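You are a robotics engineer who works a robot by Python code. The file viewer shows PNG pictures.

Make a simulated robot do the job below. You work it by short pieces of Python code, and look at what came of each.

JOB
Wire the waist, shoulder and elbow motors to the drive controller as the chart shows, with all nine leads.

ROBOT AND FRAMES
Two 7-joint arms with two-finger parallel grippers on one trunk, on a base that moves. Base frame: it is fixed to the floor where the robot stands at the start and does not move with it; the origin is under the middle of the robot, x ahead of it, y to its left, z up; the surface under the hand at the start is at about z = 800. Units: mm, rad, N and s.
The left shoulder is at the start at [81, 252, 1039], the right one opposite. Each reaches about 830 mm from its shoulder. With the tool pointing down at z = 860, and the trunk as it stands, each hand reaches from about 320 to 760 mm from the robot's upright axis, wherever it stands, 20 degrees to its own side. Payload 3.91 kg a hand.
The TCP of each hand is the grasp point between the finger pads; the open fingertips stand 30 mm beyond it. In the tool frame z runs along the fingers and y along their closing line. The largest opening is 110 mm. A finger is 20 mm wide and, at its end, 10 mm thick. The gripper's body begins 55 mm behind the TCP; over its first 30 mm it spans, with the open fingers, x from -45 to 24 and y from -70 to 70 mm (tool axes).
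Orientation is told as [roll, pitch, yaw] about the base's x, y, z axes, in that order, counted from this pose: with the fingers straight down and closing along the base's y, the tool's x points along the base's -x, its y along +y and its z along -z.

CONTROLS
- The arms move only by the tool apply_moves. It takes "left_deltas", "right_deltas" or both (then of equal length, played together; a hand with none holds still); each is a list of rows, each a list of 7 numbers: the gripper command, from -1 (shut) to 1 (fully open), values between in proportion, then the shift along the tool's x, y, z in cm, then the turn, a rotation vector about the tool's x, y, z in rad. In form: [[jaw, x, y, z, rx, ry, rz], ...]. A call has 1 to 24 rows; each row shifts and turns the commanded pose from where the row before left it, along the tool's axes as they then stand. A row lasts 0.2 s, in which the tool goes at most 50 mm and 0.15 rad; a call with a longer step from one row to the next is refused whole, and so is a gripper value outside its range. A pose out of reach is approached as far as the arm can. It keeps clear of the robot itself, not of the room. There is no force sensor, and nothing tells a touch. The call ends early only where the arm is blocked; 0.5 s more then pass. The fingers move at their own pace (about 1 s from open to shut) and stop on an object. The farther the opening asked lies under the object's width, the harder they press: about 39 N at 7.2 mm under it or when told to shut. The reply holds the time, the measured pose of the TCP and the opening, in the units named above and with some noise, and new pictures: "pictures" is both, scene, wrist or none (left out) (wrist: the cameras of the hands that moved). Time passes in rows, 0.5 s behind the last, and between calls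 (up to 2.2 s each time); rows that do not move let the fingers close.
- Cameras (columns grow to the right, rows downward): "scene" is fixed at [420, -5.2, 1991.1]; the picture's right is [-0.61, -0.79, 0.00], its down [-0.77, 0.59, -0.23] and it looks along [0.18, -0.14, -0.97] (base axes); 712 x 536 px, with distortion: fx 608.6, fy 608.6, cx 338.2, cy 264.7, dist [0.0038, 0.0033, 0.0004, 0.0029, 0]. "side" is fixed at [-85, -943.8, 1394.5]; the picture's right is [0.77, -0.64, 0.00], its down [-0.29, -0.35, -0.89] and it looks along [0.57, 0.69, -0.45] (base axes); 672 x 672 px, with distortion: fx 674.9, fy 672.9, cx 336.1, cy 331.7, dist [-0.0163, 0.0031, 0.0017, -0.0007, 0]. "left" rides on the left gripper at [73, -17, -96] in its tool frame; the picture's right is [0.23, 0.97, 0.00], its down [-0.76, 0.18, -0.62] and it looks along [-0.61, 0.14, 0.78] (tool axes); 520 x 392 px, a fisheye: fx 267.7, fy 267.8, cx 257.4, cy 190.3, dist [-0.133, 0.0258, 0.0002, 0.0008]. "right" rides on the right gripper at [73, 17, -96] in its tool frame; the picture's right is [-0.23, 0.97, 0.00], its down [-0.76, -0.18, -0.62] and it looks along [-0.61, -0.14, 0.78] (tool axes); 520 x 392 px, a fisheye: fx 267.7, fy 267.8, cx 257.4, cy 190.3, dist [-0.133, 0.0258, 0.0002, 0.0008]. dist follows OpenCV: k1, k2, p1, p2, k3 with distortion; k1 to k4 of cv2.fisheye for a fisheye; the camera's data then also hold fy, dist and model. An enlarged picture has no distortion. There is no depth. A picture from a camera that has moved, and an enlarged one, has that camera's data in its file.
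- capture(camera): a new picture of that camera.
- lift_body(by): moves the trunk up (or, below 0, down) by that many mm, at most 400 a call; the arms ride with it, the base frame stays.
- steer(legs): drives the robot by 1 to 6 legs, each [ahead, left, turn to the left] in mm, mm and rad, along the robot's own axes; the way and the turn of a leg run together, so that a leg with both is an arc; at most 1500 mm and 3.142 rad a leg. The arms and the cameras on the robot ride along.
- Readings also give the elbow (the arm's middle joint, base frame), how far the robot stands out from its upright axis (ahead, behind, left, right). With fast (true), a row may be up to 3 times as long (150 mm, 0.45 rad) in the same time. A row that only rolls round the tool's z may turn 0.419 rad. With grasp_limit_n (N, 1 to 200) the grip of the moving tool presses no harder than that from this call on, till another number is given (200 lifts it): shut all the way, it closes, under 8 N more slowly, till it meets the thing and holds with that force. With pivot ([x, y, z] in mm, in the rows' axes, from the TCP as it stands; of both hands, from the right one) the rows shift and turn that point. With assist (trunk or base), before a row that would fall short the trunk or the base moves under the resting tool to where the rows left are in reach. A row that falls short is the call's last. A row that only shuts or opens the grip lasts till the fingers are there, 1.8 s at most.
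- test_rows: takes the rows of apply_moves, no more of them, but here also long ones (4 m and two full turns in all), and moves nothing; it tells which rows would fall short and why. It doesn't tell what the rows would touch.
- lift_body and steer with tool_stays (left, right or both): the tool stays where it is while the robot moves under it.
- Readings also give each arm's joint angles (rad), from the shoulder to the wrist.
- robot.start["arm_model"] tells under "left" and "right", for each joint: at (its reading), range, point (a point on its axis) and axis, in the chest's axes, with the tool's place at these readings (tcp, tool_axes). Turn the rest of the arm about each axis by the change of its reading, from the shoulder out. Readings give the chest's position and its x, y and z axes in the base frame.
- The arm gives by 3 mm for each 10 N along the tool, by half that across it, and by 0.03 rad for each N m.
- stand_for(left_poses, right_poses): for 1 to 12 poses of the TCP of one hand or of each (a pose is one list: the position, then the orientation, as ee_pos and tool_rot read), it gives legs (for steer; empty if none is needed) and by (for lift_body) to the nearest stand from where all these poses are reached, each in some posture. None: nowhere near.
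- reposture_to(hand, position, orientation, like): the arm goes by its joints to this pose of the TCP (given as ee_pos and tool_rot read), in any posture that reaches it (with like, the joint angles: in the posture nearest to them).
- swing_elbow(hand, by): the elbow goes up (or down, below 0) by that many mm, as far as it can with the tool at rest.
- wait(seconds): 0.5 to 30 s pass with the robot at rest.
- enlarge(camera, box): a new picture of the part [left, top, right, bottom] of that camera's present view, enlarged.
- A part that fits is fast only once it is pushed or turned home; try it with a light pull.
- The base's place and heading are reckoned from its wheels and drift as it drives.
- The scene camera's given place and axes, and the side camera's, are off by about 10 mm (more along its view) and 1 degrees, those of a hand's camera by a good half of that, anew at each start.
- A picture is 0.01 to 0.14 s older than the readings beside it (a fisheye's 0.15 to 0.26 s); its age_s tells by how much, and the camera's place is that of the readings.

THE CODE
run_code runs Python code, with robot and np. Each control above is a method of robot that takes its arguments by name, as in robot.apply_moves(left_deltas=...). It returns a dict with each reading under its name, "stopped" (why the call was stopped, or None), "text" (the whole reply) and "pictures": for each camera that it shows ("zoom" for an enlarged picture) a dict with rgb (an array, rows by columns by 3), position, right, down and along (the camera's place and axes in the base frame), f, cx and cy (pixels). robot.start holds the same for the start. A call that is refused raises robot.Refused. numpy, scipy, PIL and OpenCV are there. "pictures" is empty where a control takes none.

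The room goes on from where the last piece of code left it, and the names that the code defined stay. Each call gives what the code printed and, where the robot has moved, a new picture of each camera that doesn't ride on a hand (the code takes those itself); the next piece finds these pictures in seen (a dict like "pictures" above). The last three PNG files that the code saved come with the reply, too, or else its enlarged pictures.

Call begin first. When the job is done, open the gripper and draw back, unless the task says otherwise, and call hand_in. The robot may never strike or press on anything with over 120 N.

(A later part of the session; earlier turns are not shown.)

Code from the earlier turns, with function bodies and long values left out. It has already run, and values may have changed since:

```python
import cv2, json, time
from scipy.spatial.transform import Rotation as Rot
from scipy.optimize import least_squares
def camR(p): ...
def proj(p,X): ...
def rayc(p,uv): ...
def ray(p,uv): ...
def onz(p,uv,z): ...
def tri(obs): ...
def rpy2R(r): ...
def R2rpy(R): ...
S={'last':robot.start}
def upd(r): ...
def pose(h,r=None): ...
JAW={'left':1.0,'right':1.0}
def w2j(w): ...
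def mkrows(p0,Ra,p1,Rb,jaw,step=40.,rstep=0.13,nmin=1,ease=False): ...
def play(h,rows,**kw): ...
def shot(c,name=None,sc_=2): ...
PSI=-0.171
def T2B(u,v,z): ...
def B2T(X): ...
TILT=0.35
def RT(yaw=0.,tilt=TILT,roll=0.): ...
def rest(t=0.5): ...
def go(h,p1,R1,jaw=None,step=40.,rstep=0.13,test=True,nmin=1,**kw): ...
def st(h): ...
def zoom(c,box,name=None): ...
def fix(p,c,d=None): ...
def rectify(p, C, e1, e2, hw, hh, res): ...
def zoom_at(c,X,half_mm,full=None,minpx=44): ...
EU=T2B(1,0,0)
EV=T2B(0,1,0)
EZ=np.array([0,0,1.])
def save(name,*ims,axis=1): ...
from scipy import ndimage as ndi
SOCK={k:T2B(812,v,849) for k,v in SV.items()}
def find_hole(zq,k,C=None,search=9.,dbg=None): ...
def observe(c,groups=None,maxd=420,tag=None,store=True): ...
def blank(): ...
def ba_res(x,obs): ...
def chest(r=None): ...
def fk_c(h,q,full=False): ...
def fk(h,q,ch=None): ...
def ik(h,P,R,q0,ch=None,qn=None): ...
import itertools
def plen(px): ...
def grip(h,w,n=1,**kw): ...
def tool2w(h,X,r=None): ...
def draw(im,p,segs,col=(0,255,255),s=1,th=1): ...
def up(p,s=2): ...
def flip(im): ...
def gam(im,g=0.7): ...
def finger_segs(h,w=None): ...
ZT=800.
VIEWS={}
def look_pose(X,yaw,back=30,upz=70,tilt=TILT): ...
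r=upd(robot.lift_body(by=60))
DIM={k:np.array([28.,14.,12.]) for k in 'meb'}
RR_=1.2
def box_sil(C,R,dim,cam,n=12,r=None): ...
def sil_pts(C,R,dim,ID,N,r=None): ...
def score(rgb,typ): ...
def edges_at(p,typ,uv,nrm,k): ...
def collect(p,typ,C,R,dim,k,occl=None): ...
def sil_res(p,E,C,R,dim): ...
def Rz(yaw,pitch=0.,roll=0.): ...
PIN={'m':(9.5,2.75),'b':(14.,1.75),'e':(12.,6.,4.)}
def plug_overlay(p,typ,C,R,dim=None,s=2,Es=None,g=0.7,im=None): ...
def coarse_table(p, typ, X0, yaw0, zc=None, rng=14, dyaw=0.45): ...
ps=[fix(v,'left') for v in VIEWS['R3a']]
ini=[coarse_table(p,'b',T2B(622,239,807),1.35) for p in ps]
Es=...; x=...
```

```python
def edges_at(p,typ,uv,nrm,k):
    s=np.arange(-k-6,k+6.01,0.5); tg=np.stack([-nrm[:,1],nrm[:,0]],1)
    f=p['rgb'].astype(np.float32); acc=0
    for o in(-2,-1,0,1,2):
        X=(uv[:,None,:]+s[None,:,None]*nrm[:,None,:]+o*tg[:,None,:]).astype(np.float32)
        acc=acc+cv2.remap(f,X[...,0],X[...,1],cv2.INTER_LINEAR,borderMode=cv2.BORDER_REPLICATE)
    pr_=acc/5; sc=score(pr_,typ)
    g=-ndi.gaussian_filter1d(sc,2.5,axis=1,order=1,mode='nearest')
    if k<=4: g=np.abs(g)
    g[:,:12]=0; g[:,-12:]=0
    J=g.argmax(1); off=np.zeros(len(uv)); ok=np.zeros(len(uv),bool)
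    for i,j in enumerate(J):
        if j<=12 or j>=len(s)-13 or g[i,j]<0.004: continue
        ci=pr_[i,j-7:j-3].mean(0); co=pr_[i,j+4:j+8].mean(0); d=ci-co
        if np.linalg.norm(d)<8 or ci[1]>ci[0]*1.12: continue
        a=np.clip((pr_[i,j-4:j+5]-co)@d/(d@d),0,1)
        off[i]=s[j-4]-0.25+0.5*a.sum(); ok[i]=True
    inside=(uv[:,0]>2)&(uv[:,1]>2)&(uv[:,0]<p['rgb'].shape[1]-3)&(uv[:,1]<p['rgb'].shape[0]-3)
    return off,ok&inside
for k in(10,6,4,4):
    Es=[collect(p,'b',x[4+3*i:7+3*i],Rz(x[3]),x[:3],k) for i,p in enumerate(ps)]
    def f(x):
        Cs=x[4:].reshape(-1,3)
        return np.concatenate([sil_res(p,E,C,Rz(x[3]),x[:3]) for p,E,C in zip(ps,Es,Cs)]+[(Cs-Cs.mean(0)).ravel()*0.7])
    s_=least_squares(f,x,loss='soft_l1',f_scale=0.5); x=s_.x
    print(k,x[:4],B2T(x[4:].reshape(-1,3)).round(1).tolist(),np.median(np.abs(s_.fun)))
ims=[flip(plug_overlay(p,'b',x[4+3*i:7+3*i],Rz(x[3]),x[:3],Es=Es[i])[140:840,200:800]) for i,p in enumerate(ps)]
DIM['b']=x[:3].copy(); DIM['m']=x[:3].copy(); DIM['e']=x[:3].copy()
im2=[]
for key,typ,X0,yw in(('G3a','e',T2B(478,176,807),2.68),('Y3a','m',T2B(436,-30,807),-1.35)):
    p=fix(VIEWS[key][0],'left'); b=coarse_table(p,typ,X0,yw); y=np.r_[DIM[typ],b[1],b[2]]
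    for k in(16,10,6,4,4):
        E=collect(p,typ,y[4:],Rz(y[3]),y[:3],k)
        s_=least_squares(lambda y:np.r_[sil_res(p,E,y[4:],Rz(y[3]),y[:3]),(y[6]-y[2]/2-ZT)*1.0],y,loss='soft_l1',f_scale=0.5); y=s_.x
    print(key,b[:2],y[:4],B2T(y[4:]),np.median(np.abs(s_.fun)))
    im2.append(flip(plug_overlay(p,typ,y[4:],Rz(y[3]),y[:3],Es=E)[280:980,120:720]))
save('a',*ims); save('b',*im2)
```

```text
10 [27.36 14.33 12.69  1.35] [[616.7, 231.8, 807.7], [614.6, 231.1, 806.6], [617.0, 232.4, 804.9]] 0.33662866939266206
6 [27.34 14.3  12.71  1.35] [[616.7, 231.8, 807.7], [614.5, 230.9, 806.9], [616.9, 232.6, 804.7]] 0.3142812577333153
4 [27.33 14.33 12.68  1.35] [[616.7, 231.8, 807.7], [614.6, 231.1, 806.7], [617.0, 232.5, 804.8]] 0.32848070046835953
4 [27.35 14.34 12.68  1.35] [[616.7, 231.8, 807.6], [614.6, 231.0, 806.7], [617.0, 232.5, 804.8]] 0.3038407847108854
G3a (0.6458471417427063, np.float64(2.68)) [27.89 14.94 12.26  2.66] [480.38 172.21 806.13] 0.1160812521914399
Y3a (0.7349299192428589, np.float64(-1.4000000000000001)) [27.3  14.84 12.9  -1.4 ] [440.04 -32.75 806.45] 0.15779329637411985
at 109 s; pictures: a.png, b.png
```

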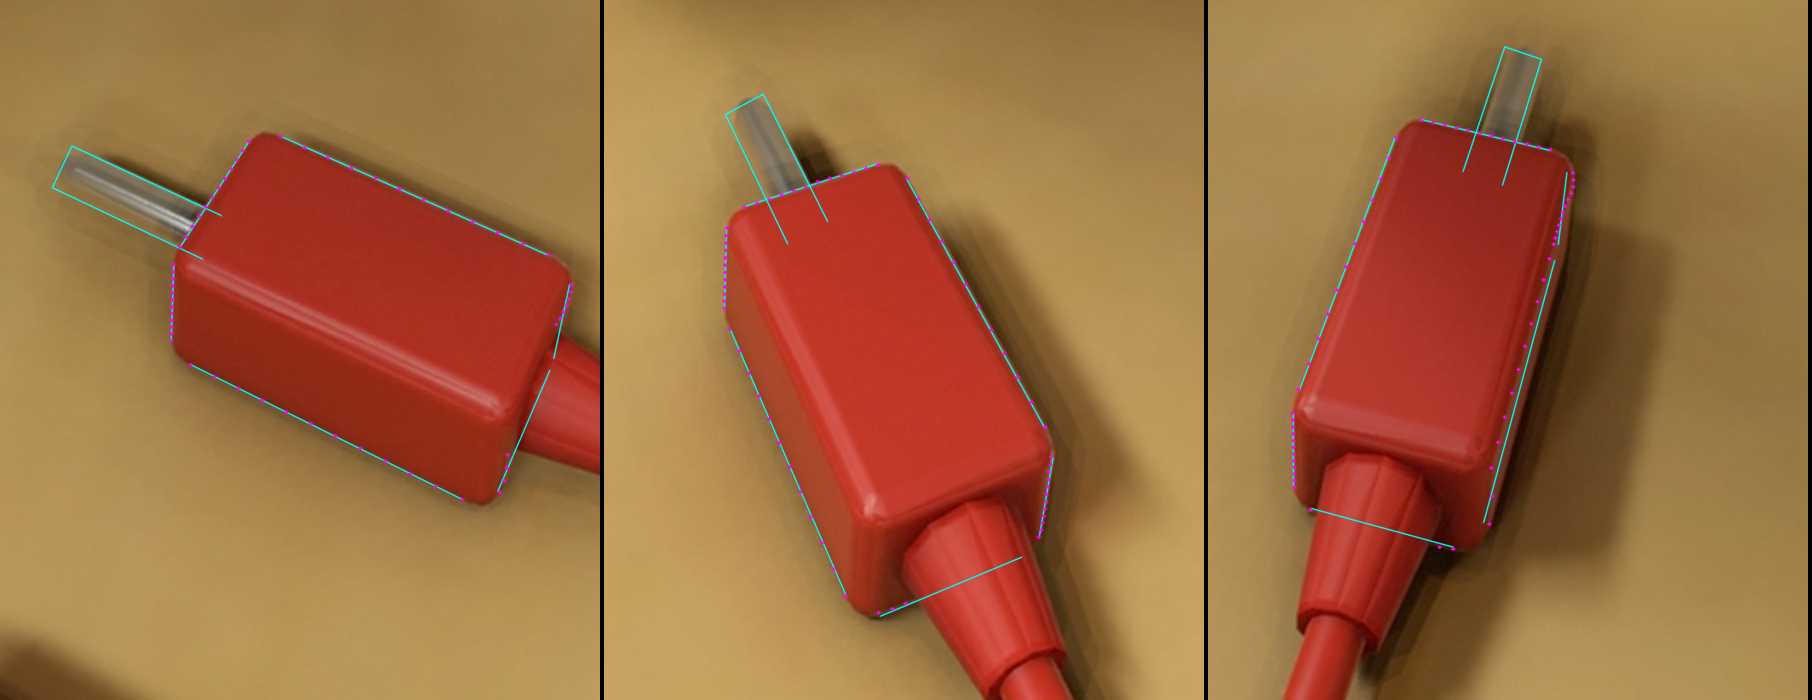

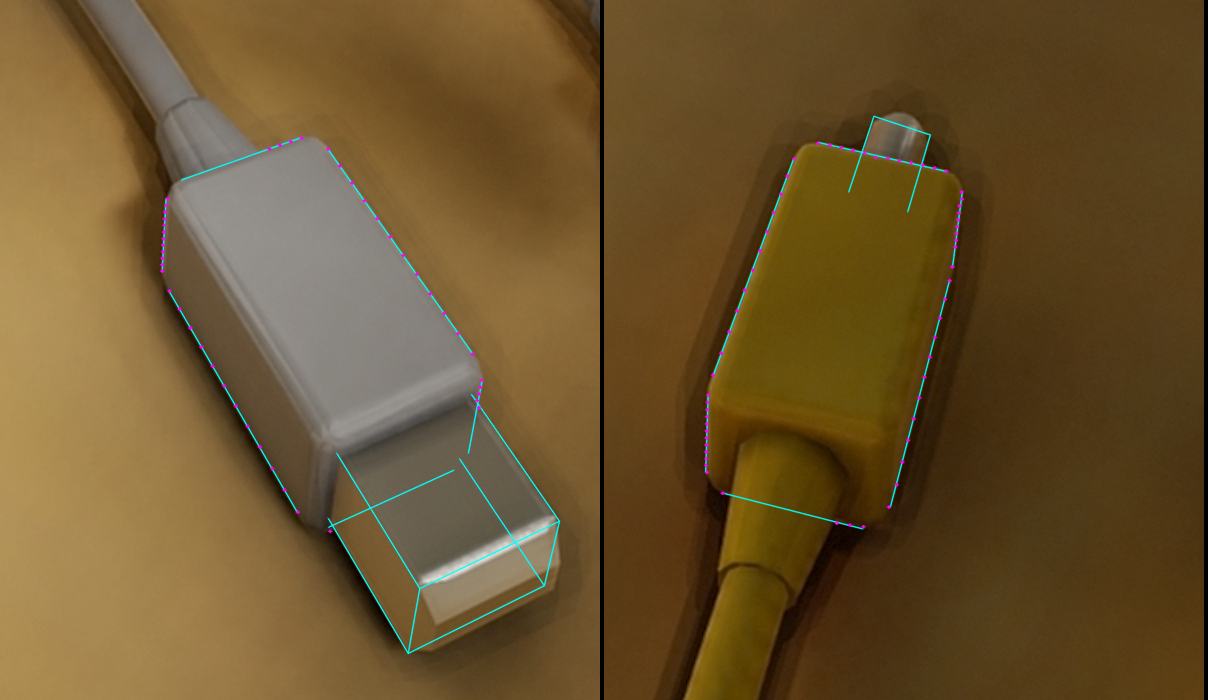

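```python
for k in 'meb': DIM[k]=np.array([27.4,14.8,12.7])
PIN={'m':(10.,2.7),'b':(14.,1.65),'e':(14.,6.,4.)}
def gop(h,P,R,jaw=None,tol=0.25,it=3,**kw):
    r=go(h,P,R,jaw,**kw); rest(0.5)
    for _ in range(it):
        p,Rm=pose(h)
        if np.linalg.norm(p-P)<tol and np.linalg.norm(Rot.from_matrix(Rm.T@R).as_rotvec())<0.004: break
        go(h,P,R,test=False); rest(0.5)
def fit_table(p,typ,X0,yaw0,zsig=1.5,coarse=True,**kw):
    if coarse: b=coarse_table(p,typ,X0,yaw0,**kw); y=np.r_[b[1],b[2]]; sc0=b[0]
    else: y=np.r_[yaw0,X0]; sc0=1
    for k in(14,9,6,4,4):
        E=collect(p,typ,y[1:],Rz(y[0]),DIM[typ],k)
        s_=least_squares(lambda y:np.r_[sil_res(p,E,y[1:],Rz(y[0]),DIM[typ]),(y[3]-DIM[typ][2]/2-ZT)/zsig],y,loss='soft_l1',f_scale=0.5); y=s_.x
    return dict(C=y[1:],yaw=y[0],E=E,med=np.median(np.abs(s_.fun)),n=len(E['uv']),sc=sc0)
GP=np.array([0,0,28.0])   # plug centre in the tool frame
def grasp_pose(C,yaw,dz=0.):
    R=RT(yaw); return np.array(C)-R@GP+EZ*dz,R
def see_plug(typ,X0,yaw0,half=30,**kw):
    z=zoom_at('left',np.array(X0),half); p=fix(z,'left'); f=fit_table(p,typ,X0,yaw0,**kw)
    print('plug',B2T(f['C']),'yaw %.3f med %.2f n %d sc %.2f'%(f['yaw'],f['med'],f['n'],f['sc']))
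    f['im']=flip(plug_overlay(p,typ,f['C'],Rz(f['yaw']),Es=f['E'],s=1,g=0.6)); f['p']=p
    return f
r=upd(robot.swing_elbow(hand='left',by=120)); st('left')
C=T2B(440.04,-32.75,806.4); yw=-1.40
gop('left',*grasp_pose(C,yw,22),jaw=w2j(34)); st('left')
f=see_plug('m',C,yw); save('a',f['im'])
```

```text
left uvz [440.11 -29.34 877.4 ] rpy [0.001, -0.352, -1.404] w 79.7 q [1.95, 0.663, -1.613, 2.436, 1.267, -1.248, 0.394] elb [ 462.  343. 1061.] t 110.4
left uvz [438.3  -22.95 854.3 ] rpy [-0.001, -0.351, -1.394] w 33.8 q [1.915, 0.681, -1.658, 2.431, 1.199, -1.22, 0.389] elb [ 456.  348. 1046.] t 114.8
plug [439.   -33.54 806.16] yaw -1.397 med 0.22 n 63 sc 0.73
at 115 s; pictures: scene, side, a.png
```

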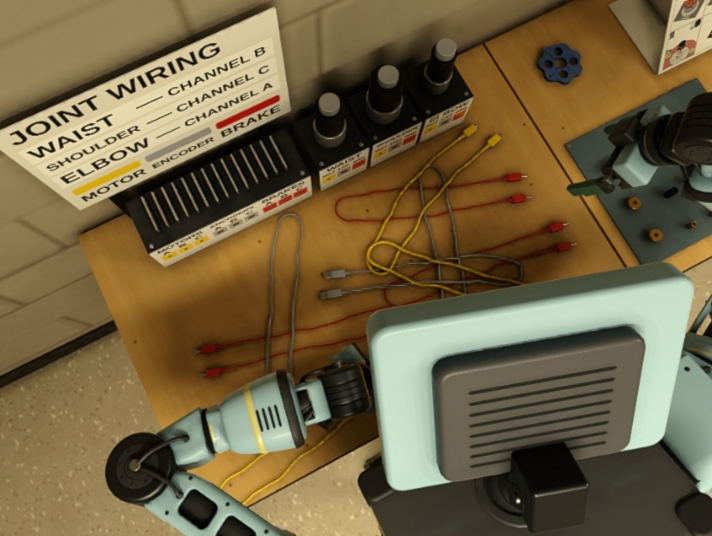

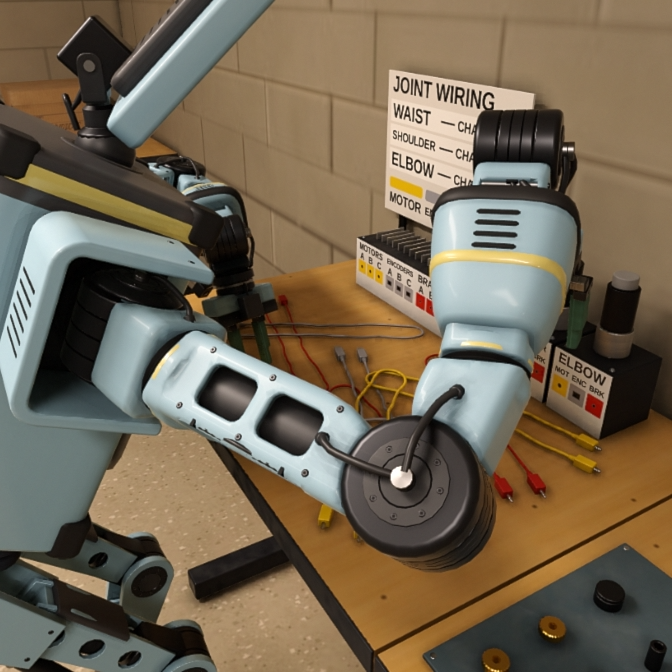

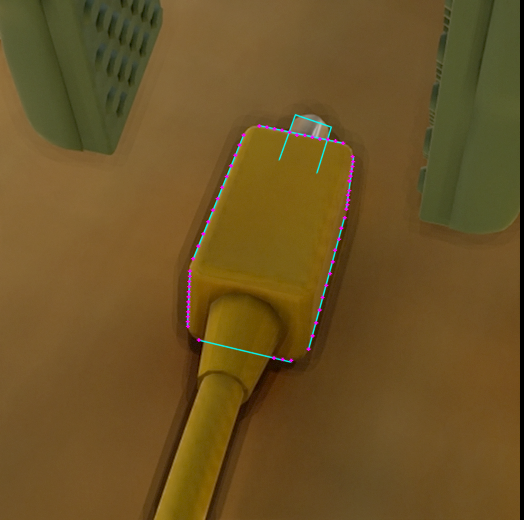

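```python
gop('left',*grasp_pose(f['C'],f['yaw'],8),it=1); f=see_plug('m',f['C'],f['yaw'],coarse=False)
gop('left',*grasp_pose(f['C'],f['yaw'],0.3),it=2); st('left'); f=see_plug('m',f['C'],f['yaw'],coarse=False); im0=f['im']
grip('left',0); rest(); st('left')
def finger_occl(h,cam,margin=0.3):
    p,R=pose(h); w=S['last'][h+'_width']+1.0; o=R.T@(cam-p)
    def oc(X):
        x=(X-p)@R; t=np.linspace(0.004,0.5,120); Q=x[:,None,:]+(o-x)[:,None,:]*t[None,:,None]
        ay=np.abs(Q[...,1]); return ((np.abs(Q[...,0])<10.5+margin)&(Q[...,2]<30.3+margin)&(ay>w/2-margin-0.6)&(ay<w/2+18)).any(1)
    return oc
z=zoom_at('left',tool2w('left',GP)[0],30); im1=flip(gam(z['rgb'],0.6))
p,R=pose('left'); gop('left',p+EZ*25,R,it=0); st('left')
zh=zoom_at('left',tool2w('left',GP)[0],30); ph=fix(zh,'left'); p,R=pose('left')
RPT=RT(0).T@Rz(0)   # plug axes in the tool frame, nominal
save('a',im0,im1); save('b',flip(plug_overlay(ph,'m',p+R@GP,R@RPT,g=0.6)))
```

```text
plug [440.87 -34.16 806.72] yaw -1.400 med 0.28 n 63 sc 1.00
left uvz [439.53 -24.77 832.8 ] rpy [0.0, -0.351, -1.395] w 33.8 q [1.864, 0.677, -1.689, 2.409, 1.127, -1.203, 0.382] elb [ 455.  348. 1032.] t 120.1
plug [441.1  -34.26 806.83] yaw -1.399 med 0.25 n 62 sc 1.00
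left uvz [439.53 -24.77 832.8 ] rpy [0.0, -0.351, -1.395] w 13.9 q [1.864, 0.677, -1.689, 2.409, 1.127, -1.203, 0.382] elb [ 455.  348. 1032.] t 121.4
left uvz [438.19 -24.09 858.9 ] rpy [0.0, -0.351, -1.395] w 13.9 q [1.913, 0.681, -1.639, 2.436, 1.211, -1.234, 0.391] elb [ 456.  346. 1046.] t 122.6
at 123 s; pictures: scene, side, a.png, b.png
```

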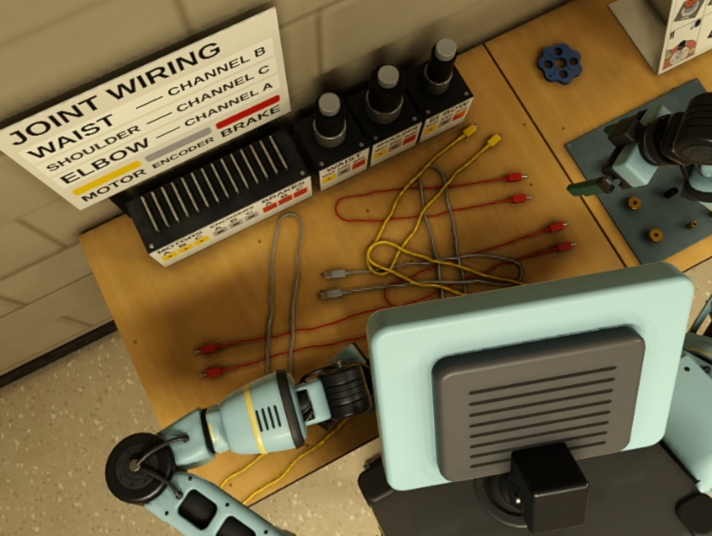

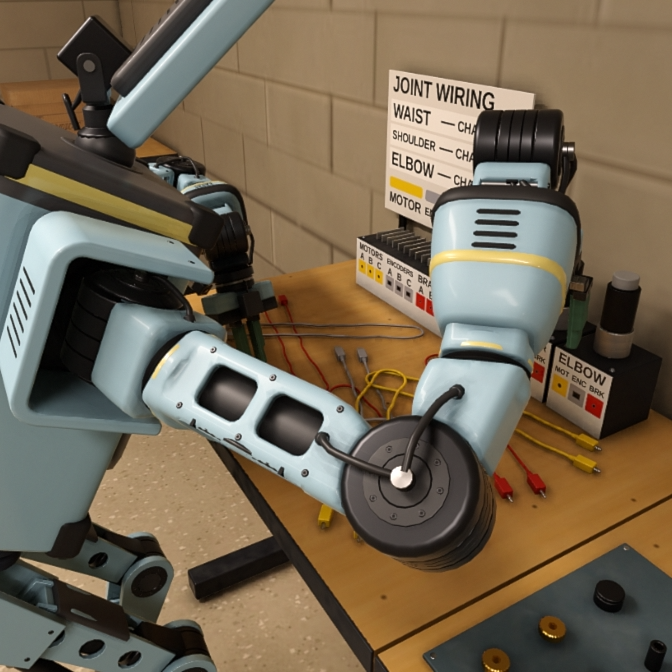

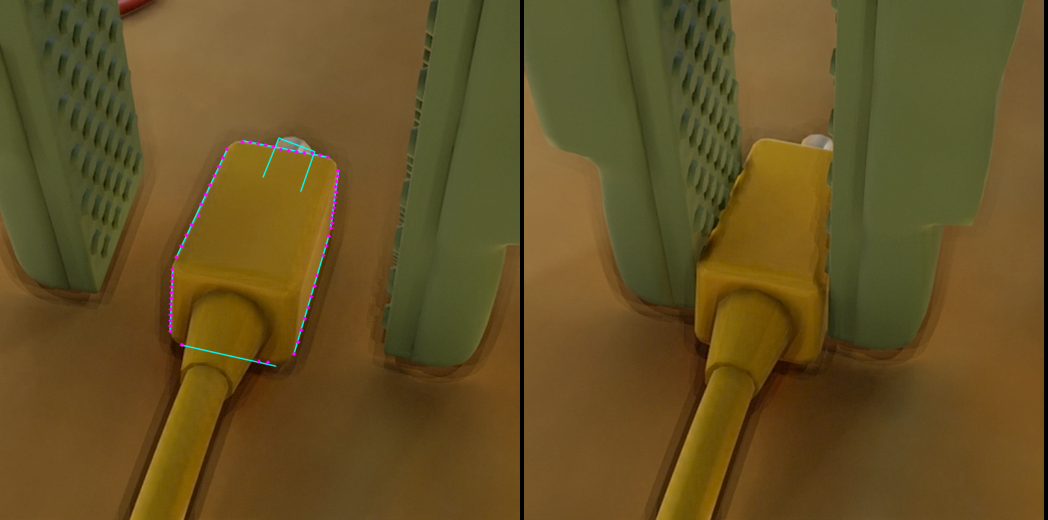

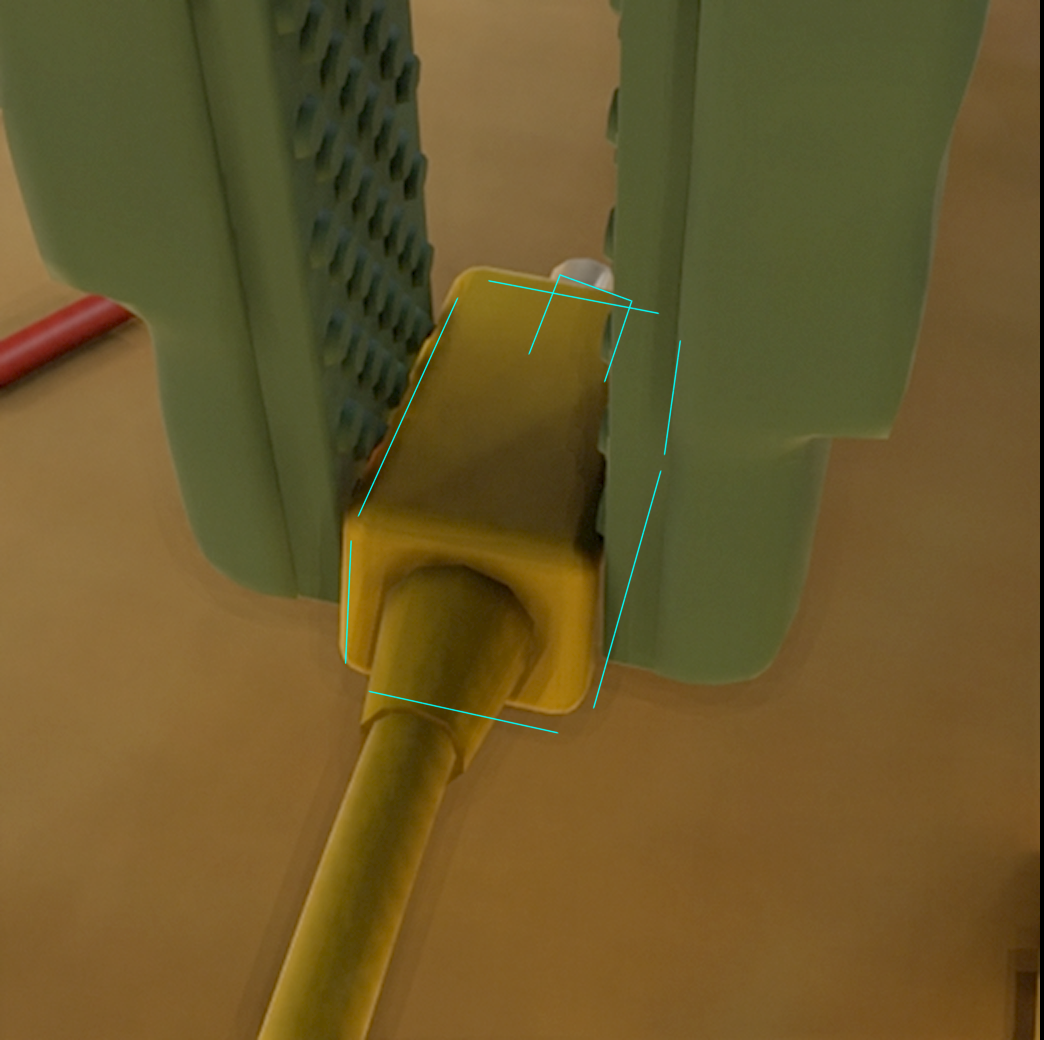

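```python
PITCH=33.1; GAPP=39.9; SQ=29.2
BOXES={'ctl':{'mA':3*PITCH+GAPP,'mB':2*PITCH+GAPP,'mC':PITCH+GAPP,'eA':PITCH,'eB':0,'eC':-PITCH,'bA':-PITCH-GAPP,'bB':-2*PITCH-GAPP,'bC':-3*PITCH-GAPP}}
for j in 'WSE': BOXES[j]={'m'+j:PITCH,'e'+j:0,'b'+j:-PITCH}
def boxof(k): return BOXES.get(k[1],BOXES['ctl'])
def panel_pts(k,span=75):
    B=boxof(k); P=[];N=[];T=[]
    for kk,o in B.items():
        o=o-B[k]
        if abs(o)>span: continue
        for t in np.linspace(-11,11,9):
            for n in((1,0),(-1,0),(0,1),(0,-1)):
                P.append([0,o+(n[0]*SQ/2 if n[0] else t),(n[1]*SQ/2 if n[1] else t)]); N.append([0,*n]); T.append(kk[0])
    return np.array(P),np.array(N,float),np.array(T)
def reg_panel(p,k,S0=None,span=75,rng=(7,3,1.2,0.8),rsig=0.01,quiet=False):
    S0=SOCK[k] if S0 is None else S0; P,N,T=panel_pts(k,span); x=np.zeros(6); f=p['rgb'].astype(np.float32); H,W=f.shape[:2]
    def W_(x,P): return S0+x[:3]+P@(Rz(0)@Rot.from_rotvec(x[3:]).as_matrix()).T
    for kmm in rng:
        st_=0.08; s=np.arange(-kmm-1.6,kmm+1.6,st_); Tg=np.cross(N,[1,0,0]); acc=0
        for o in(-0.6,0,0.6):
            X=W_(x,(P[:,None]+s[None,:,None]*N[:,None]+o*Tg[:,None]).reshape(-1,3)); uv=proj(p,X).reshape(len(P),len(s),2).astype(np.float32)
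            acc=acc+cv2.remap(f,uv[...,0],uv[...,1],cv2.INTER_LINEAR)
        pr_=acc/3; g=ndi.gaussian_filter1d(np.log(pr_[...,1:].mean(2)+8),3,axis=1,order=1); g[:,:20]=0; g[:,-20:]=0
        keep=[];offs=[]
        for i in range(len(P)):
            pk=np.where((g[i,1:-1]>g[i,:-2])&(g[i,1:-1]>=g[i,2:])&(g[i,1:-1]>0.008))[0]+1
            for j in sorted(pk,key=lambda j:abs(s[j])):
                ci=pr_[i,j-18:j-9].mean(0); co=pr_[i,j+10:j+19].mean(0)
                if ci.max()<12 or co.min()<15: continue
                a=ci/ci.max(); b=co/co.max()
                if b[2]<0.45 or b[1]<0.72 or co[1]>co[0]*1.13 or ci[1]>ci[0]*1.1: continue
                ty='b' if a[1]<0.45 else('m' if a[2]<0.3 else 'e')
                if ty!=T[i] or (ty=='e' and not 0.45<ci[1]/co[1]<0.88): continue
                d=ci-co; al=np.clip((pr_[i,j-9:j+10]-co)@d/(d@d),0,1)
                keep.append(i); offs.append(s[j-9]-st_/2+st_*al.sum()); break
        keep=np.array(keep,int); offs=np.array(offs)
        if len(keep)<12: raise RuntimeError('panel not found')
        uv=proj(p,W_(x,P[keep]+offs[:,None]*N[keep])); t=proj(p,W_(x,P[keep]+Tg[keep]))-proj(p,W_(x,P[keep]))
        nr=np.stack([-t[:,1],t[:,0]],1); nr/=np.linalg.norm(nr,axis=1,keepdims=True); mmpx=np.linalg.norm(S0-p['position'])/p['f']
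        fun=lambda x:np.r_[((proj(p,W_(x,P[keep]))-uv)*nr).sum(1)*mmpx/0.1,x[3:]/rsig,x[:3]/10]
        s_=least_squares(fun,x,loss='cauchy',f_scale=max(1,kmm*2),x_scale=[1,1,1,.01,.01,.01]); x=s_.x
    rs=np.abs(s_.fun[:-6])*0.1
    if not quiet: print('panel',k,B2T(S0+x[:3]),'rot',np.round(x[3:],3).tolist(),'n',len(keep),'med %.3f'%np.median(rs))
    return dict(S=S0+x[:3],R=Rz(0)@Rot.from_rotvec(x[3:]).as_matrix(),uv=uv,n=len(keep),med=np.median(rs))
def ins_pose(Sx,typ,gap,gp=None,dv=0,dz=0):
    gp=GP if gp is None else gp; R=RT(0); return Sx-EU*(DIM[typ][0]/2+PIN[typ][0]+gap)+EV*dv+EZ*dz-R@gp,R
def obs_pose(k,D=380,az=25,el=22,tilt=0.85):
    az,el=np.radians([az,el]); cam=SOCK[k]+D*(-np.sin(az)*np.cos(el)*EU-np.cos(az)*np.cos(el)*EV+np.sin(el)*EZ)
    R=RT(np.pi/2-az,tilt); return cam-R@np.array([73,17,-96.]),R
go('left',T2B(520,-10,930),RT(-1.2),step=25); go('left',T2B(660,150,930),RT(-0.3),step=25); st('left')
gop('left',*ins_pose(SOCK['mB'],'m',25),step=25,it=1); st('left')
P,R=obs_pose('mB'); print(B2T(P)); go('right',P,R,jaw=-0.9); rest(); st('right')
zl=zoom_at('left',SOCK['mB'],60); pl=fix(zl,'left'); rl=reg_panel(pl,'mB')
zr=zoom_at('right',SOCK['mB']-EU*10,60); pr=fix(zr,'right'); rr=reg_panel(pr,'mB')
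def dots(p,uv,s=1,im=None):
    im=gam(up(p,s)) if im is None else im
    for u in uv: cv2.circle(im,tuple(np.round(((u+.5)*s-.5)*16).astype(int)),16,(0,255,255),-1,cv2.LINE_AA,4)
    return im
save('a',flip(dots(pl,rl['uv'])),flip(dots(pr,rr['uv'])))
```

```text
left uvz [658.79 151.72 934.3 ] rpy [0.003, -0.353, -0.291] w 13.9 q [2.079, 0.937, -1.517, 1.934, 1.344, -1.351, 0.728] elb [ 404.  411. 1097.] t 126.3
left uvz [746.2  185.59 874.7 ] rpy [-0.004, -0.347, 0.005] w 13.9 q [2.002, 0.789, -1.562, 1.548, 1.258, -1.264, 0.812] elb [ 439.  376. 1073.] t 129.3
[721.95 -32.18 981.78]
right uvz [720.3  -31.69 980.3 ] rpy [-0.005, -0.848, 1.141] w 6.3 q [1.658, 0.195, -0.901, 1.497, 1.133, -1.215, -0.113] elb [ 493. -386.  979.] t 132.8
panel mB [802.73 185.04 850.6 ] rot [-0.012, 0.0, -0.0] n 64 med 0.020
panel mB [802.59 181.42 849.69] rot [-0.006, 0.001, 0.004] n 144 med 0.012
at 133 s; pictures: scene, side, a.png
```

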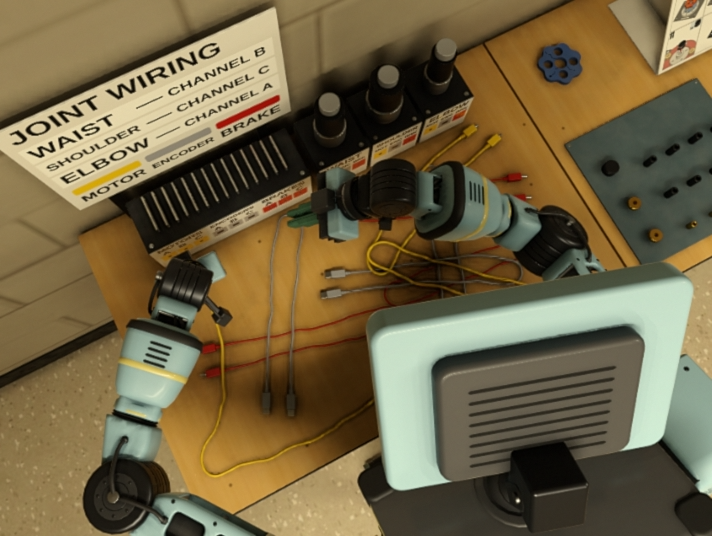

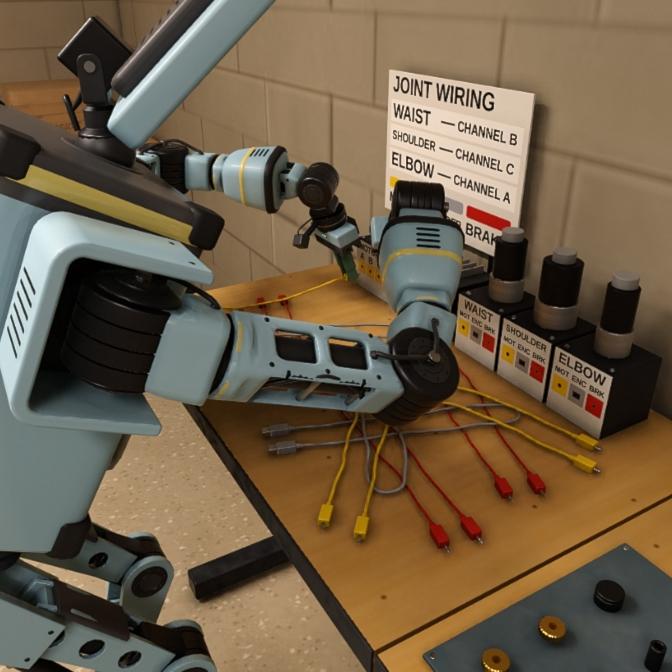

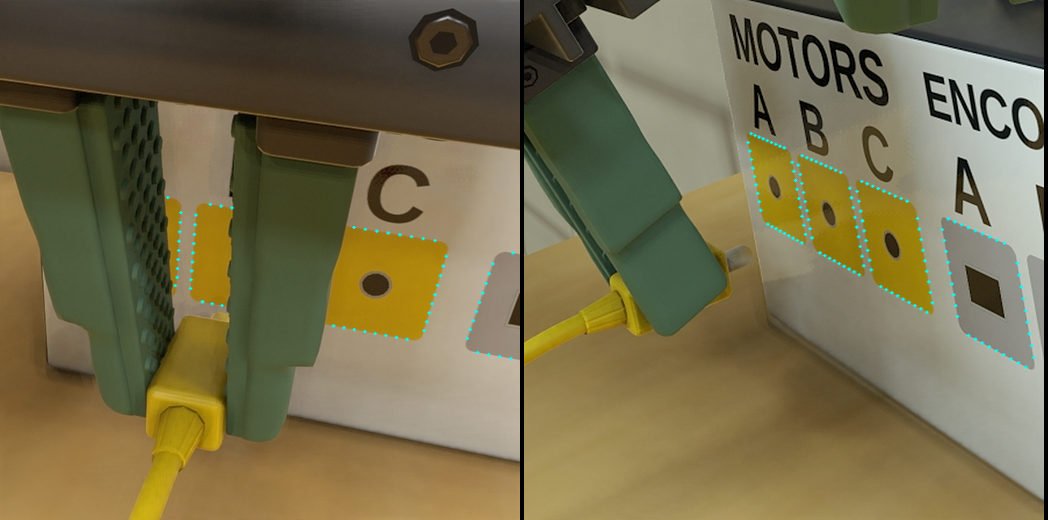

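```python
def to_panel(p,rg):
    q=dict(p); Rp=rg['R']; q['position']=Rp.T@(p['position']-rg['S'])
    for a in('right','down','along'): q[a]=Rp.T@p[a]
    return q
def cross(im,p,X,s,col=(255,0,255),L=2.):
    return draw(im,p,[(X-EZ*L,X+EZ*L),(X-np.array([0,L,0]),X+np.array([0,L,0]))],col,s)
def crop(im,p,X,s,hw,hh=None):
    hh=hh or hw; u=((proj(p,X)[0]+.5)*s).astype(int); im=np.pad(im,((hh,hh),(hw,hw),(0,0)))
    return im[u[1]:u[1]+2*hh,u[0]:u[0]+2*hw]
gop('left',*ins_pose(rl['S'],'m',6),step=10,it=2); st('left')
pl=fix(zoom_at('left',SOCK['mB'],60),'left'); rl=reg_panel(pl,'mB',rl['S'])
pl2=fix(zoom_at('left',tool2w('left',GP)[0],28),'left')
pr=fix(zoom_at('right',SOCK['mB']-EU*10,60),'right'); rr=reg_panel(pr,'mB',rr['S'])
ql=to_panel(pl2,rl); qr=to_panel(pr,rr); p,R=pose('left')
Cp=rl['R'].T@(p+R@GP-rl['S']); Rp=rl['R'].T@R@RPT; print(Cp,Rot.from_matrix(Rp).as_rotvec())
a=cross(plug_overlay(ql,'m',Cp,Rp,s=2),ql,np.zeros(3),2); b=cross(plug_overlay(qr,'m',Cp,Rp,s=4),qr,np.zeros(3),4)
save('a',flip(crop(a,ql,Cp,2,350,400))); save('b',flip(crop(b,qr,Cp+[5,0,0],4,600,400)))
```

```text
left uvz [762.94 185.03 876.3 ] rpy [-0.003, -0.352, 0.005] w 13.9 q [1.997, 0.747, -1.55, 1.468, 1.265, -1.258, 0.77] elb [ 447.  363. 1074.] t 136.2
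panel mB [802.49 184.66 849.6 ] rot [-0.012, 0.001, -0.0] n 49 med 0.041
panel mB [802.55 181.64 849.49] rot [-0.006, 0.001, 0.004] n 135 med 0.012
[-29.89   0.31   0.39] [ 0.01 -0.    0.  ]
at 136 s; pictures: scene, side, a.png, b.png
```

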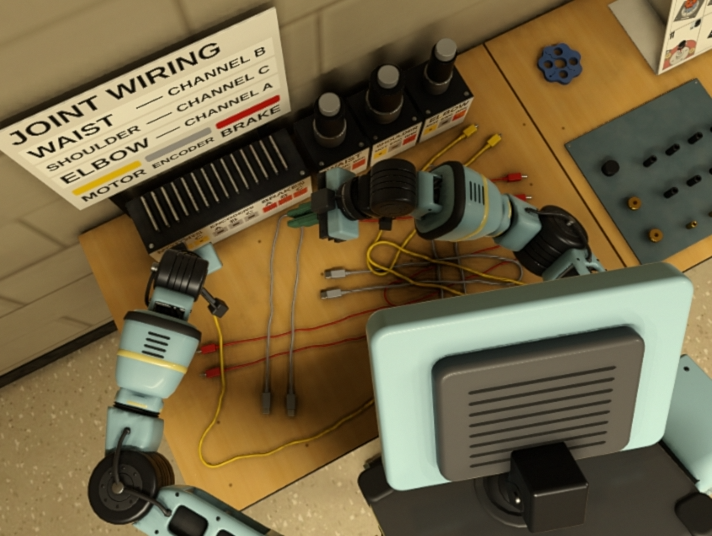

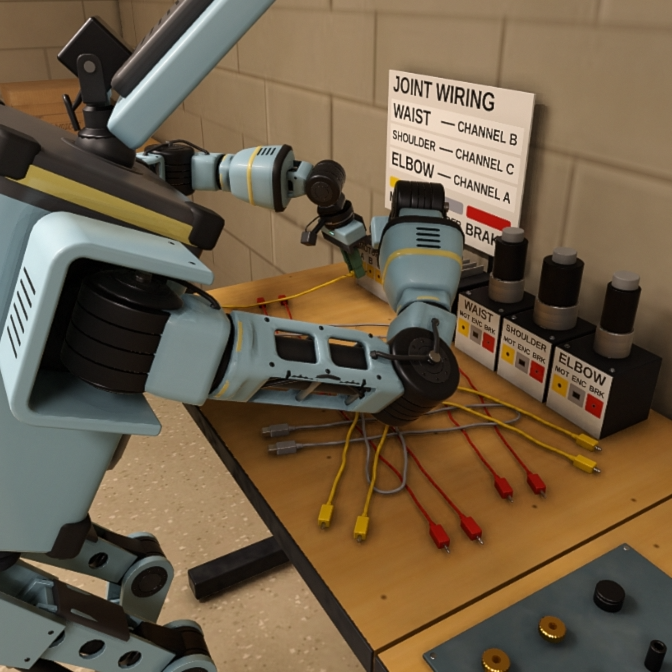

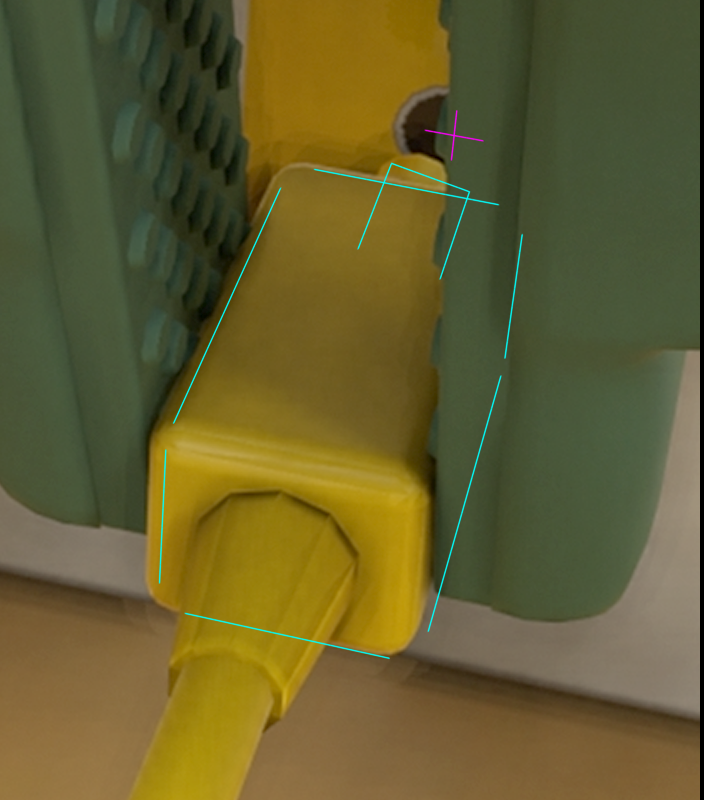

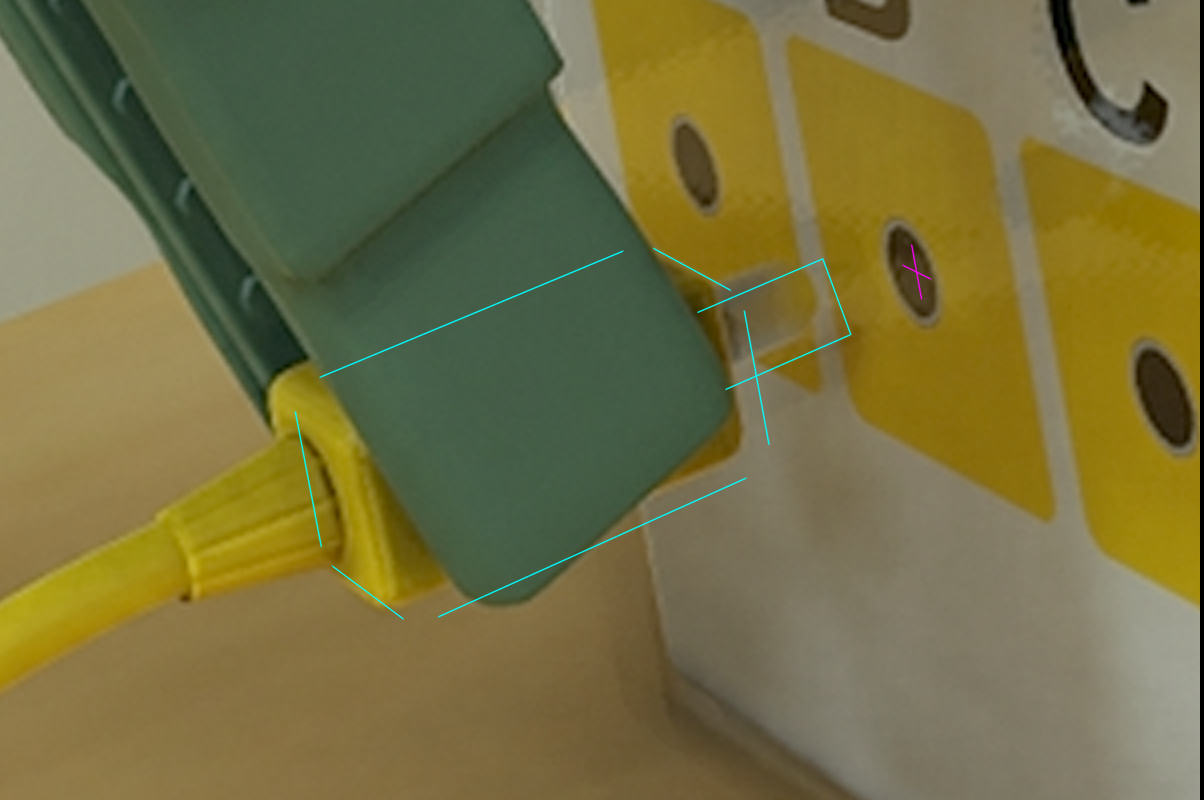

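```python
def occl_panel(q,rg,margin=0.4):
    oc=finger_occl('left',rg['R']@q['position']+rg['S'],margin)
    return lambda X: oc(X@rg['R'].T+rg['S'])
def fit2(views,typ,Cp,Rp,rg,ks=((22,9),(12,6),(6,4),(4,3),(4,3)),fit_scale=False,sig=(0.01,0.02,0.01)):
    x=np.zeros(7)
    def PR(x): return Cp+x[:3], Rp@Rot.from_rotvec(x[3:6]).as_matrix(), DIM[typ]*(1+x[6])
    for kk in ks:
        C,R,d=PR(x); Es=[collect2(q,typ,C,R,d,k,occl_panel(q,rg)) for q,k in zip(views,kk)]
        mm=[np.linalg.norm(C-q['position'])/q['f'] for q in views]
        def fun(x):
            C,R,d=PR(x)
            return np.concatenate([sil_res(q,E,C,R,d)*m/0.1 for q,E,m in zip(views,Es,mm) if len(E['uv'])]+[x[:3]/3,x[3:6]/np.array(sig),[x[6]/(0.05 if fit_scale else 1e-4)]])
        s_=least_squares(fun,x,loss='cauchy',f_scale=1.5,x_scale=[1,1,1,.01,.01,.01,.01]); x=s_.x
    C,R,d=PR(x); tip=C+R[:,0]*(d[0]/2+PIN[typ][0])
    print('fit2 C',C,'rot',np.round(Rot.from_matrix(R).as_rotvec(),3).tolist(),'tip',tip,'scale %.3f'%(1+x[6]),'n',[len(E['uv']) for E in Es],'med %.3f'%(np.median(np.abs(s_.fun[:-7]))*0.1))
    return dict(C=C,R=R,dim=d,Es=Es,tip=tip)
def collect2(p,typ,C,R,dim,k,occl):
    ID,N,Tg=box_sil(C,R,dim,p['position'],n=20); X=sil_pts(C,R,dim,ID,N); uv=proj(p,X)
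    t=proj(p,X+Tg@R.T*0.5)-uv; nr=np.stack([-t[:,1],t[:,0]],1); nr/=np.linalg.norm(nr,axis=1,keepdims=True)
    nr*=np.sign(((proj(p,X+N@R.T*0.5)-uv)*nr).sum(1))[:,None]
    off,ok=edges_at(p,typ,uv,nr,k); pxmm=p['f']/np.linalg.norm(C-p['position'])
    # boot and cable: hide what lies behind them
    A=C+np.outer(np.linspace(-dim[0]/2,-dim[0]/2-20,21),R[:,0]); ax=proj(p,A); rad=np.r_[np.linspace(4.6,3.2,11),np.full(10,2.7)]*pxmm*1.05
    ok&=~(np.linalg.norm(uv[:,None]-ax[None],axis=2)<rad).any(1)
    ok&=~occl(X)
    # long edges that touch a pad are hidden by its studs
    ok&=~((np.abs(Tg[:,0])>0.5)&(ID[:,2]>0))
    return dict(ID=ID[ok],N=N[ok],uv=(uv+off[:,None]*nr)[ok],nr=nr[ok])
F=fit2([ql,qr],'m',Cp+[-1.5,0.8,1.3],Rp,rl,fit_scale=True)
def fsegs_panel(rg):
    w=S['last']['left_width']; sg=[]
    for s in(1,-1):
        c=tool2w('left',[[10,s*(w/2+10),5],[10,s*(w/2+10),30],[-10,s*(w/2+10),30],[-10,s*(w/2+10),5],[10,s*w/2,30],[10,s*w/2,-10],[-10,s*w/2,30],[-10,s*w/2,-10]]); c=(c-rg['S'])@rg['R']
        if s==-1: sg+=[(c[0],c[1]),(c[1],c[2]),(c[2],c[3])]
        sg+=[(c[4],c[5]),(c[6],c[7])]
    return sg
a=cross(plug_overlay(ql,'m',F['C'],F['R'],F['dim'],s=2,Es=F['Es'][0]),ql,np.zeros(3),2); b=cross(plug_overlay(qr,'m',F['C'],F['R'],F['dim'],s=4,Es=F['Es'][1]),qr,np.zeros(3),4)
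draw(b,qr,fsegs_panel(rl),(255,128,0),4)
save('a',flip(crop(a,ql,Cp,2,280,350)),flip(crop(b,qr,Cp+[5,0,0],4,500,350)))
```

```text
fit2 C [-31.5    0.72   1.99] rot [-0.006, -0.009, 0.002] tip [-7.88  0.77  2.2 ] scale 0.994 n [43, 25] med 0.031
at 136 s; pictures: a.png
```

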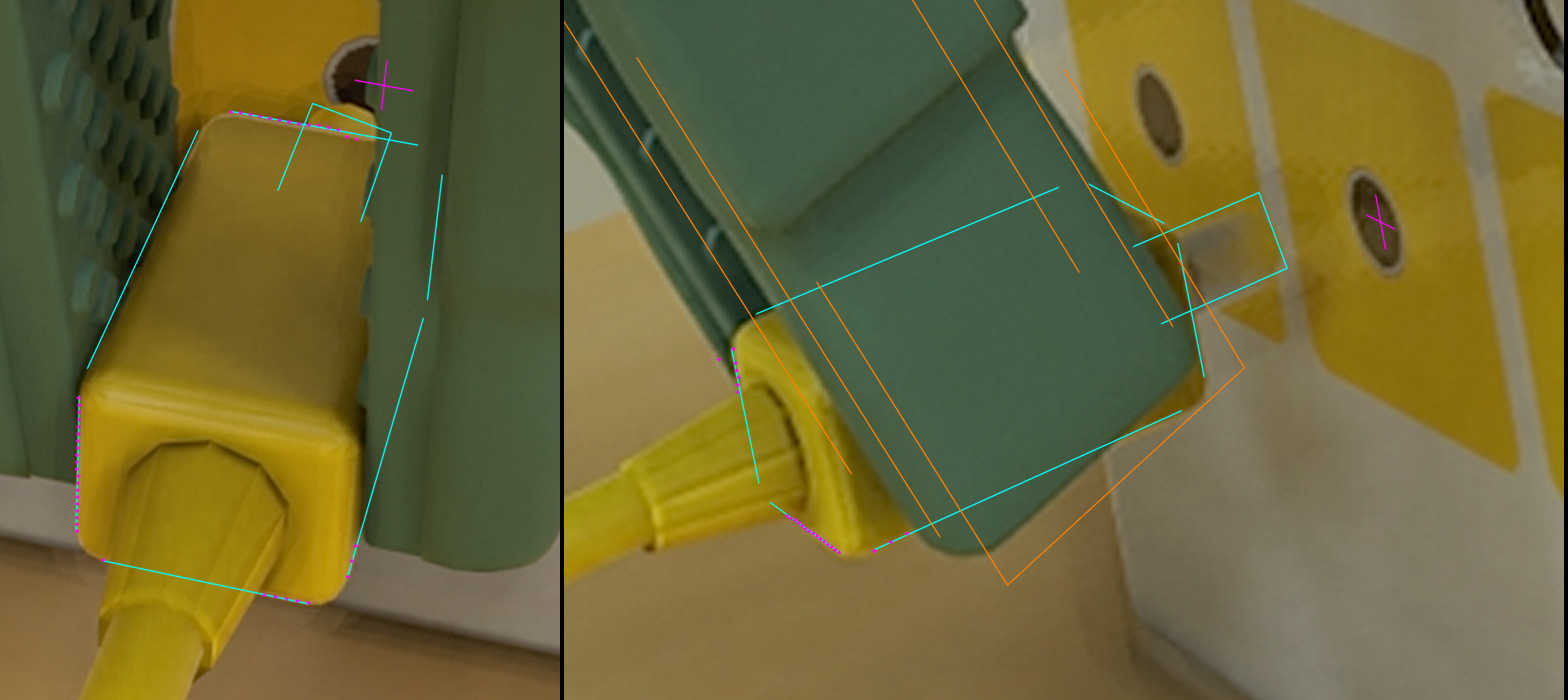

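```python
PITCH,GAPP,SQ=33.6,40.5,29.64
BOXES={'ctl':{'mA':3*PITCH+GAPP,'mB':2*PITCH+GAPP,'mC':PITCH+GAPP,'eA':PITCH,'eB':0,'eC':-PITCH,'bA':-PITCH-GAPP,'bB':-2*PITCH-GAPP,'bC':-3*PITCH-GAPP}}
for j in 'WSE': BOXES[j]={'m'+j:PITCH,'e'+j:0,'b'+j:-PITCH}
for k in 'meb': DIM[k]=np.array([27.65,14.95,12.8])
H={'gp':GP.copy(),'Rt':RPT.copy()}; REG={}
def measure(k,name='a',first=False,ks=None,obs='right'):
    typ=k[0]
    pl=fix(zoom_at('left',REG.get(('left',k),SOCK[k])-EU*3,66),'left'); rl=reg_panel(pl,k,REG.get(('left',k)),quiet=True); REG['left',k]=rl['S']
    pl2=fix(zoom_at('left',tool2w('left',GP)[0],28),'left')
    pr=fix(zoom_at(obs,SOCK[k]-EU*10,60),obs); rr=reg_panel(pr,k,REG.get((obs,k)),quiet=True); REG[obs,k]=rr['S']
    print('panel L',B2T(rl['S']),rl['n'],'%.3f'%rl['med'],'R',B2T(rr['S']),rr['n'],'%.3f'%rr['med'])
    ql=to_panel(pl2,rl); qr=to_panel(pr,rr); p,R=pose('left')
    Cp=rl['R'].T@(p+R@H['gp']-rl['S']); Rp=rl['R'].T@R@RPT
    F=fit2([ql,qr],typ,Cp,Rp,rl,ks=ks or(((20,9),(12,6),(6,4),(4,3),(4,3)) if first else((10,6),(6,4),(4,3),(4,3))))
    F['gp']=R.T@(rl['R']@F['C']+rl['S']-p); F['rl']=rl; F['ql']=ql; F['qr']=qr; print('in hand',F['gp'])
    a=cross(plug_overlay(ql,typ,F['C'],F['R'],s=1,Es=F['Es'][0]),ql,np.zeros(3),1); b=cross(plug_overlay(qr,typ,F['C'],F['R'],s=3,Es=F['Es'][1]),qr,np.zeros(3),3)
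    F['im']=[flip(crop(a,ql,F['C'],1,170,230)),flip(crop(b,qr,F['C']+[6,0,0],3,370,230))]
    if name: save(name,*F['im'])
    return F
def nudge(d,rot=None,n=1,t=0.5):
    p,R=pose('left'); rv=np.zeros(3) if rot is None else R.T@rot
    r=play('left',[[JAW['left'],*map(float,R.T@d/10/n),*map(float,rv/n)]]*n); 
    if t: rest(t)
    return r
def align(F,gap,tol=0.2):
    Rp=F['rl']['R']; p,R=pose('left')
    dR=Rp@F['R'].T@Rp.T; rv=Rot.from_matrix(dR).as_rotvec()
    if np.linalg.norm(rv)<0.012: dR=np.eye(3)
    tipw=Rp@F['tip']+F['rl']['S']; want=Rp@np.array([-gap,0,0])+F['rl']['S']
    P=want+dR@(p-tipw); gop('left',P,dR@R,tol=tol,it=3,test=False)
H['gp']=GP+[0,0.5,-0.3]
F=measure('mB',None,True); H['gp']=F['gp']; align(F,2.0); st('left'); F=measure('mB')
```

```text
panel L [804.45 185.   848.29] 57 0.033 R [804.83 186.32 847.39] 135 0.011
fit2 C [-32.06   0.49   2.17] rot [-0.001, -0.008, 0.005] tip [-8.24  0.61  2.36] scale 1.000 n [43, 26] med 0.046
in hand [ 0.07  0.63 27.58]
left uvz [768.06 186.52 873.1 ] rpy [-0.003, -0.352, 0.005] w 13.9 q [1.986, 0.733, -1.548, 1.433, 1.264, -1.248, 0.752] elb [ 451.  360. 1068.] t 140.3
panel L [804.16 184.76 849.63] 61 0.016 R [804.92 186.51 847.28] 115 0.012
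fit2 C [-25.94   1.21  -2.39] rot [0.009, -0.005, 0.01] tip [-2.12  1.45 -2.26] scale 1.000 n [37, 24] med 0.044
in hand [-0.55 -0.32 28.06]
at 140 s; pictures: scene, side, a.png
```

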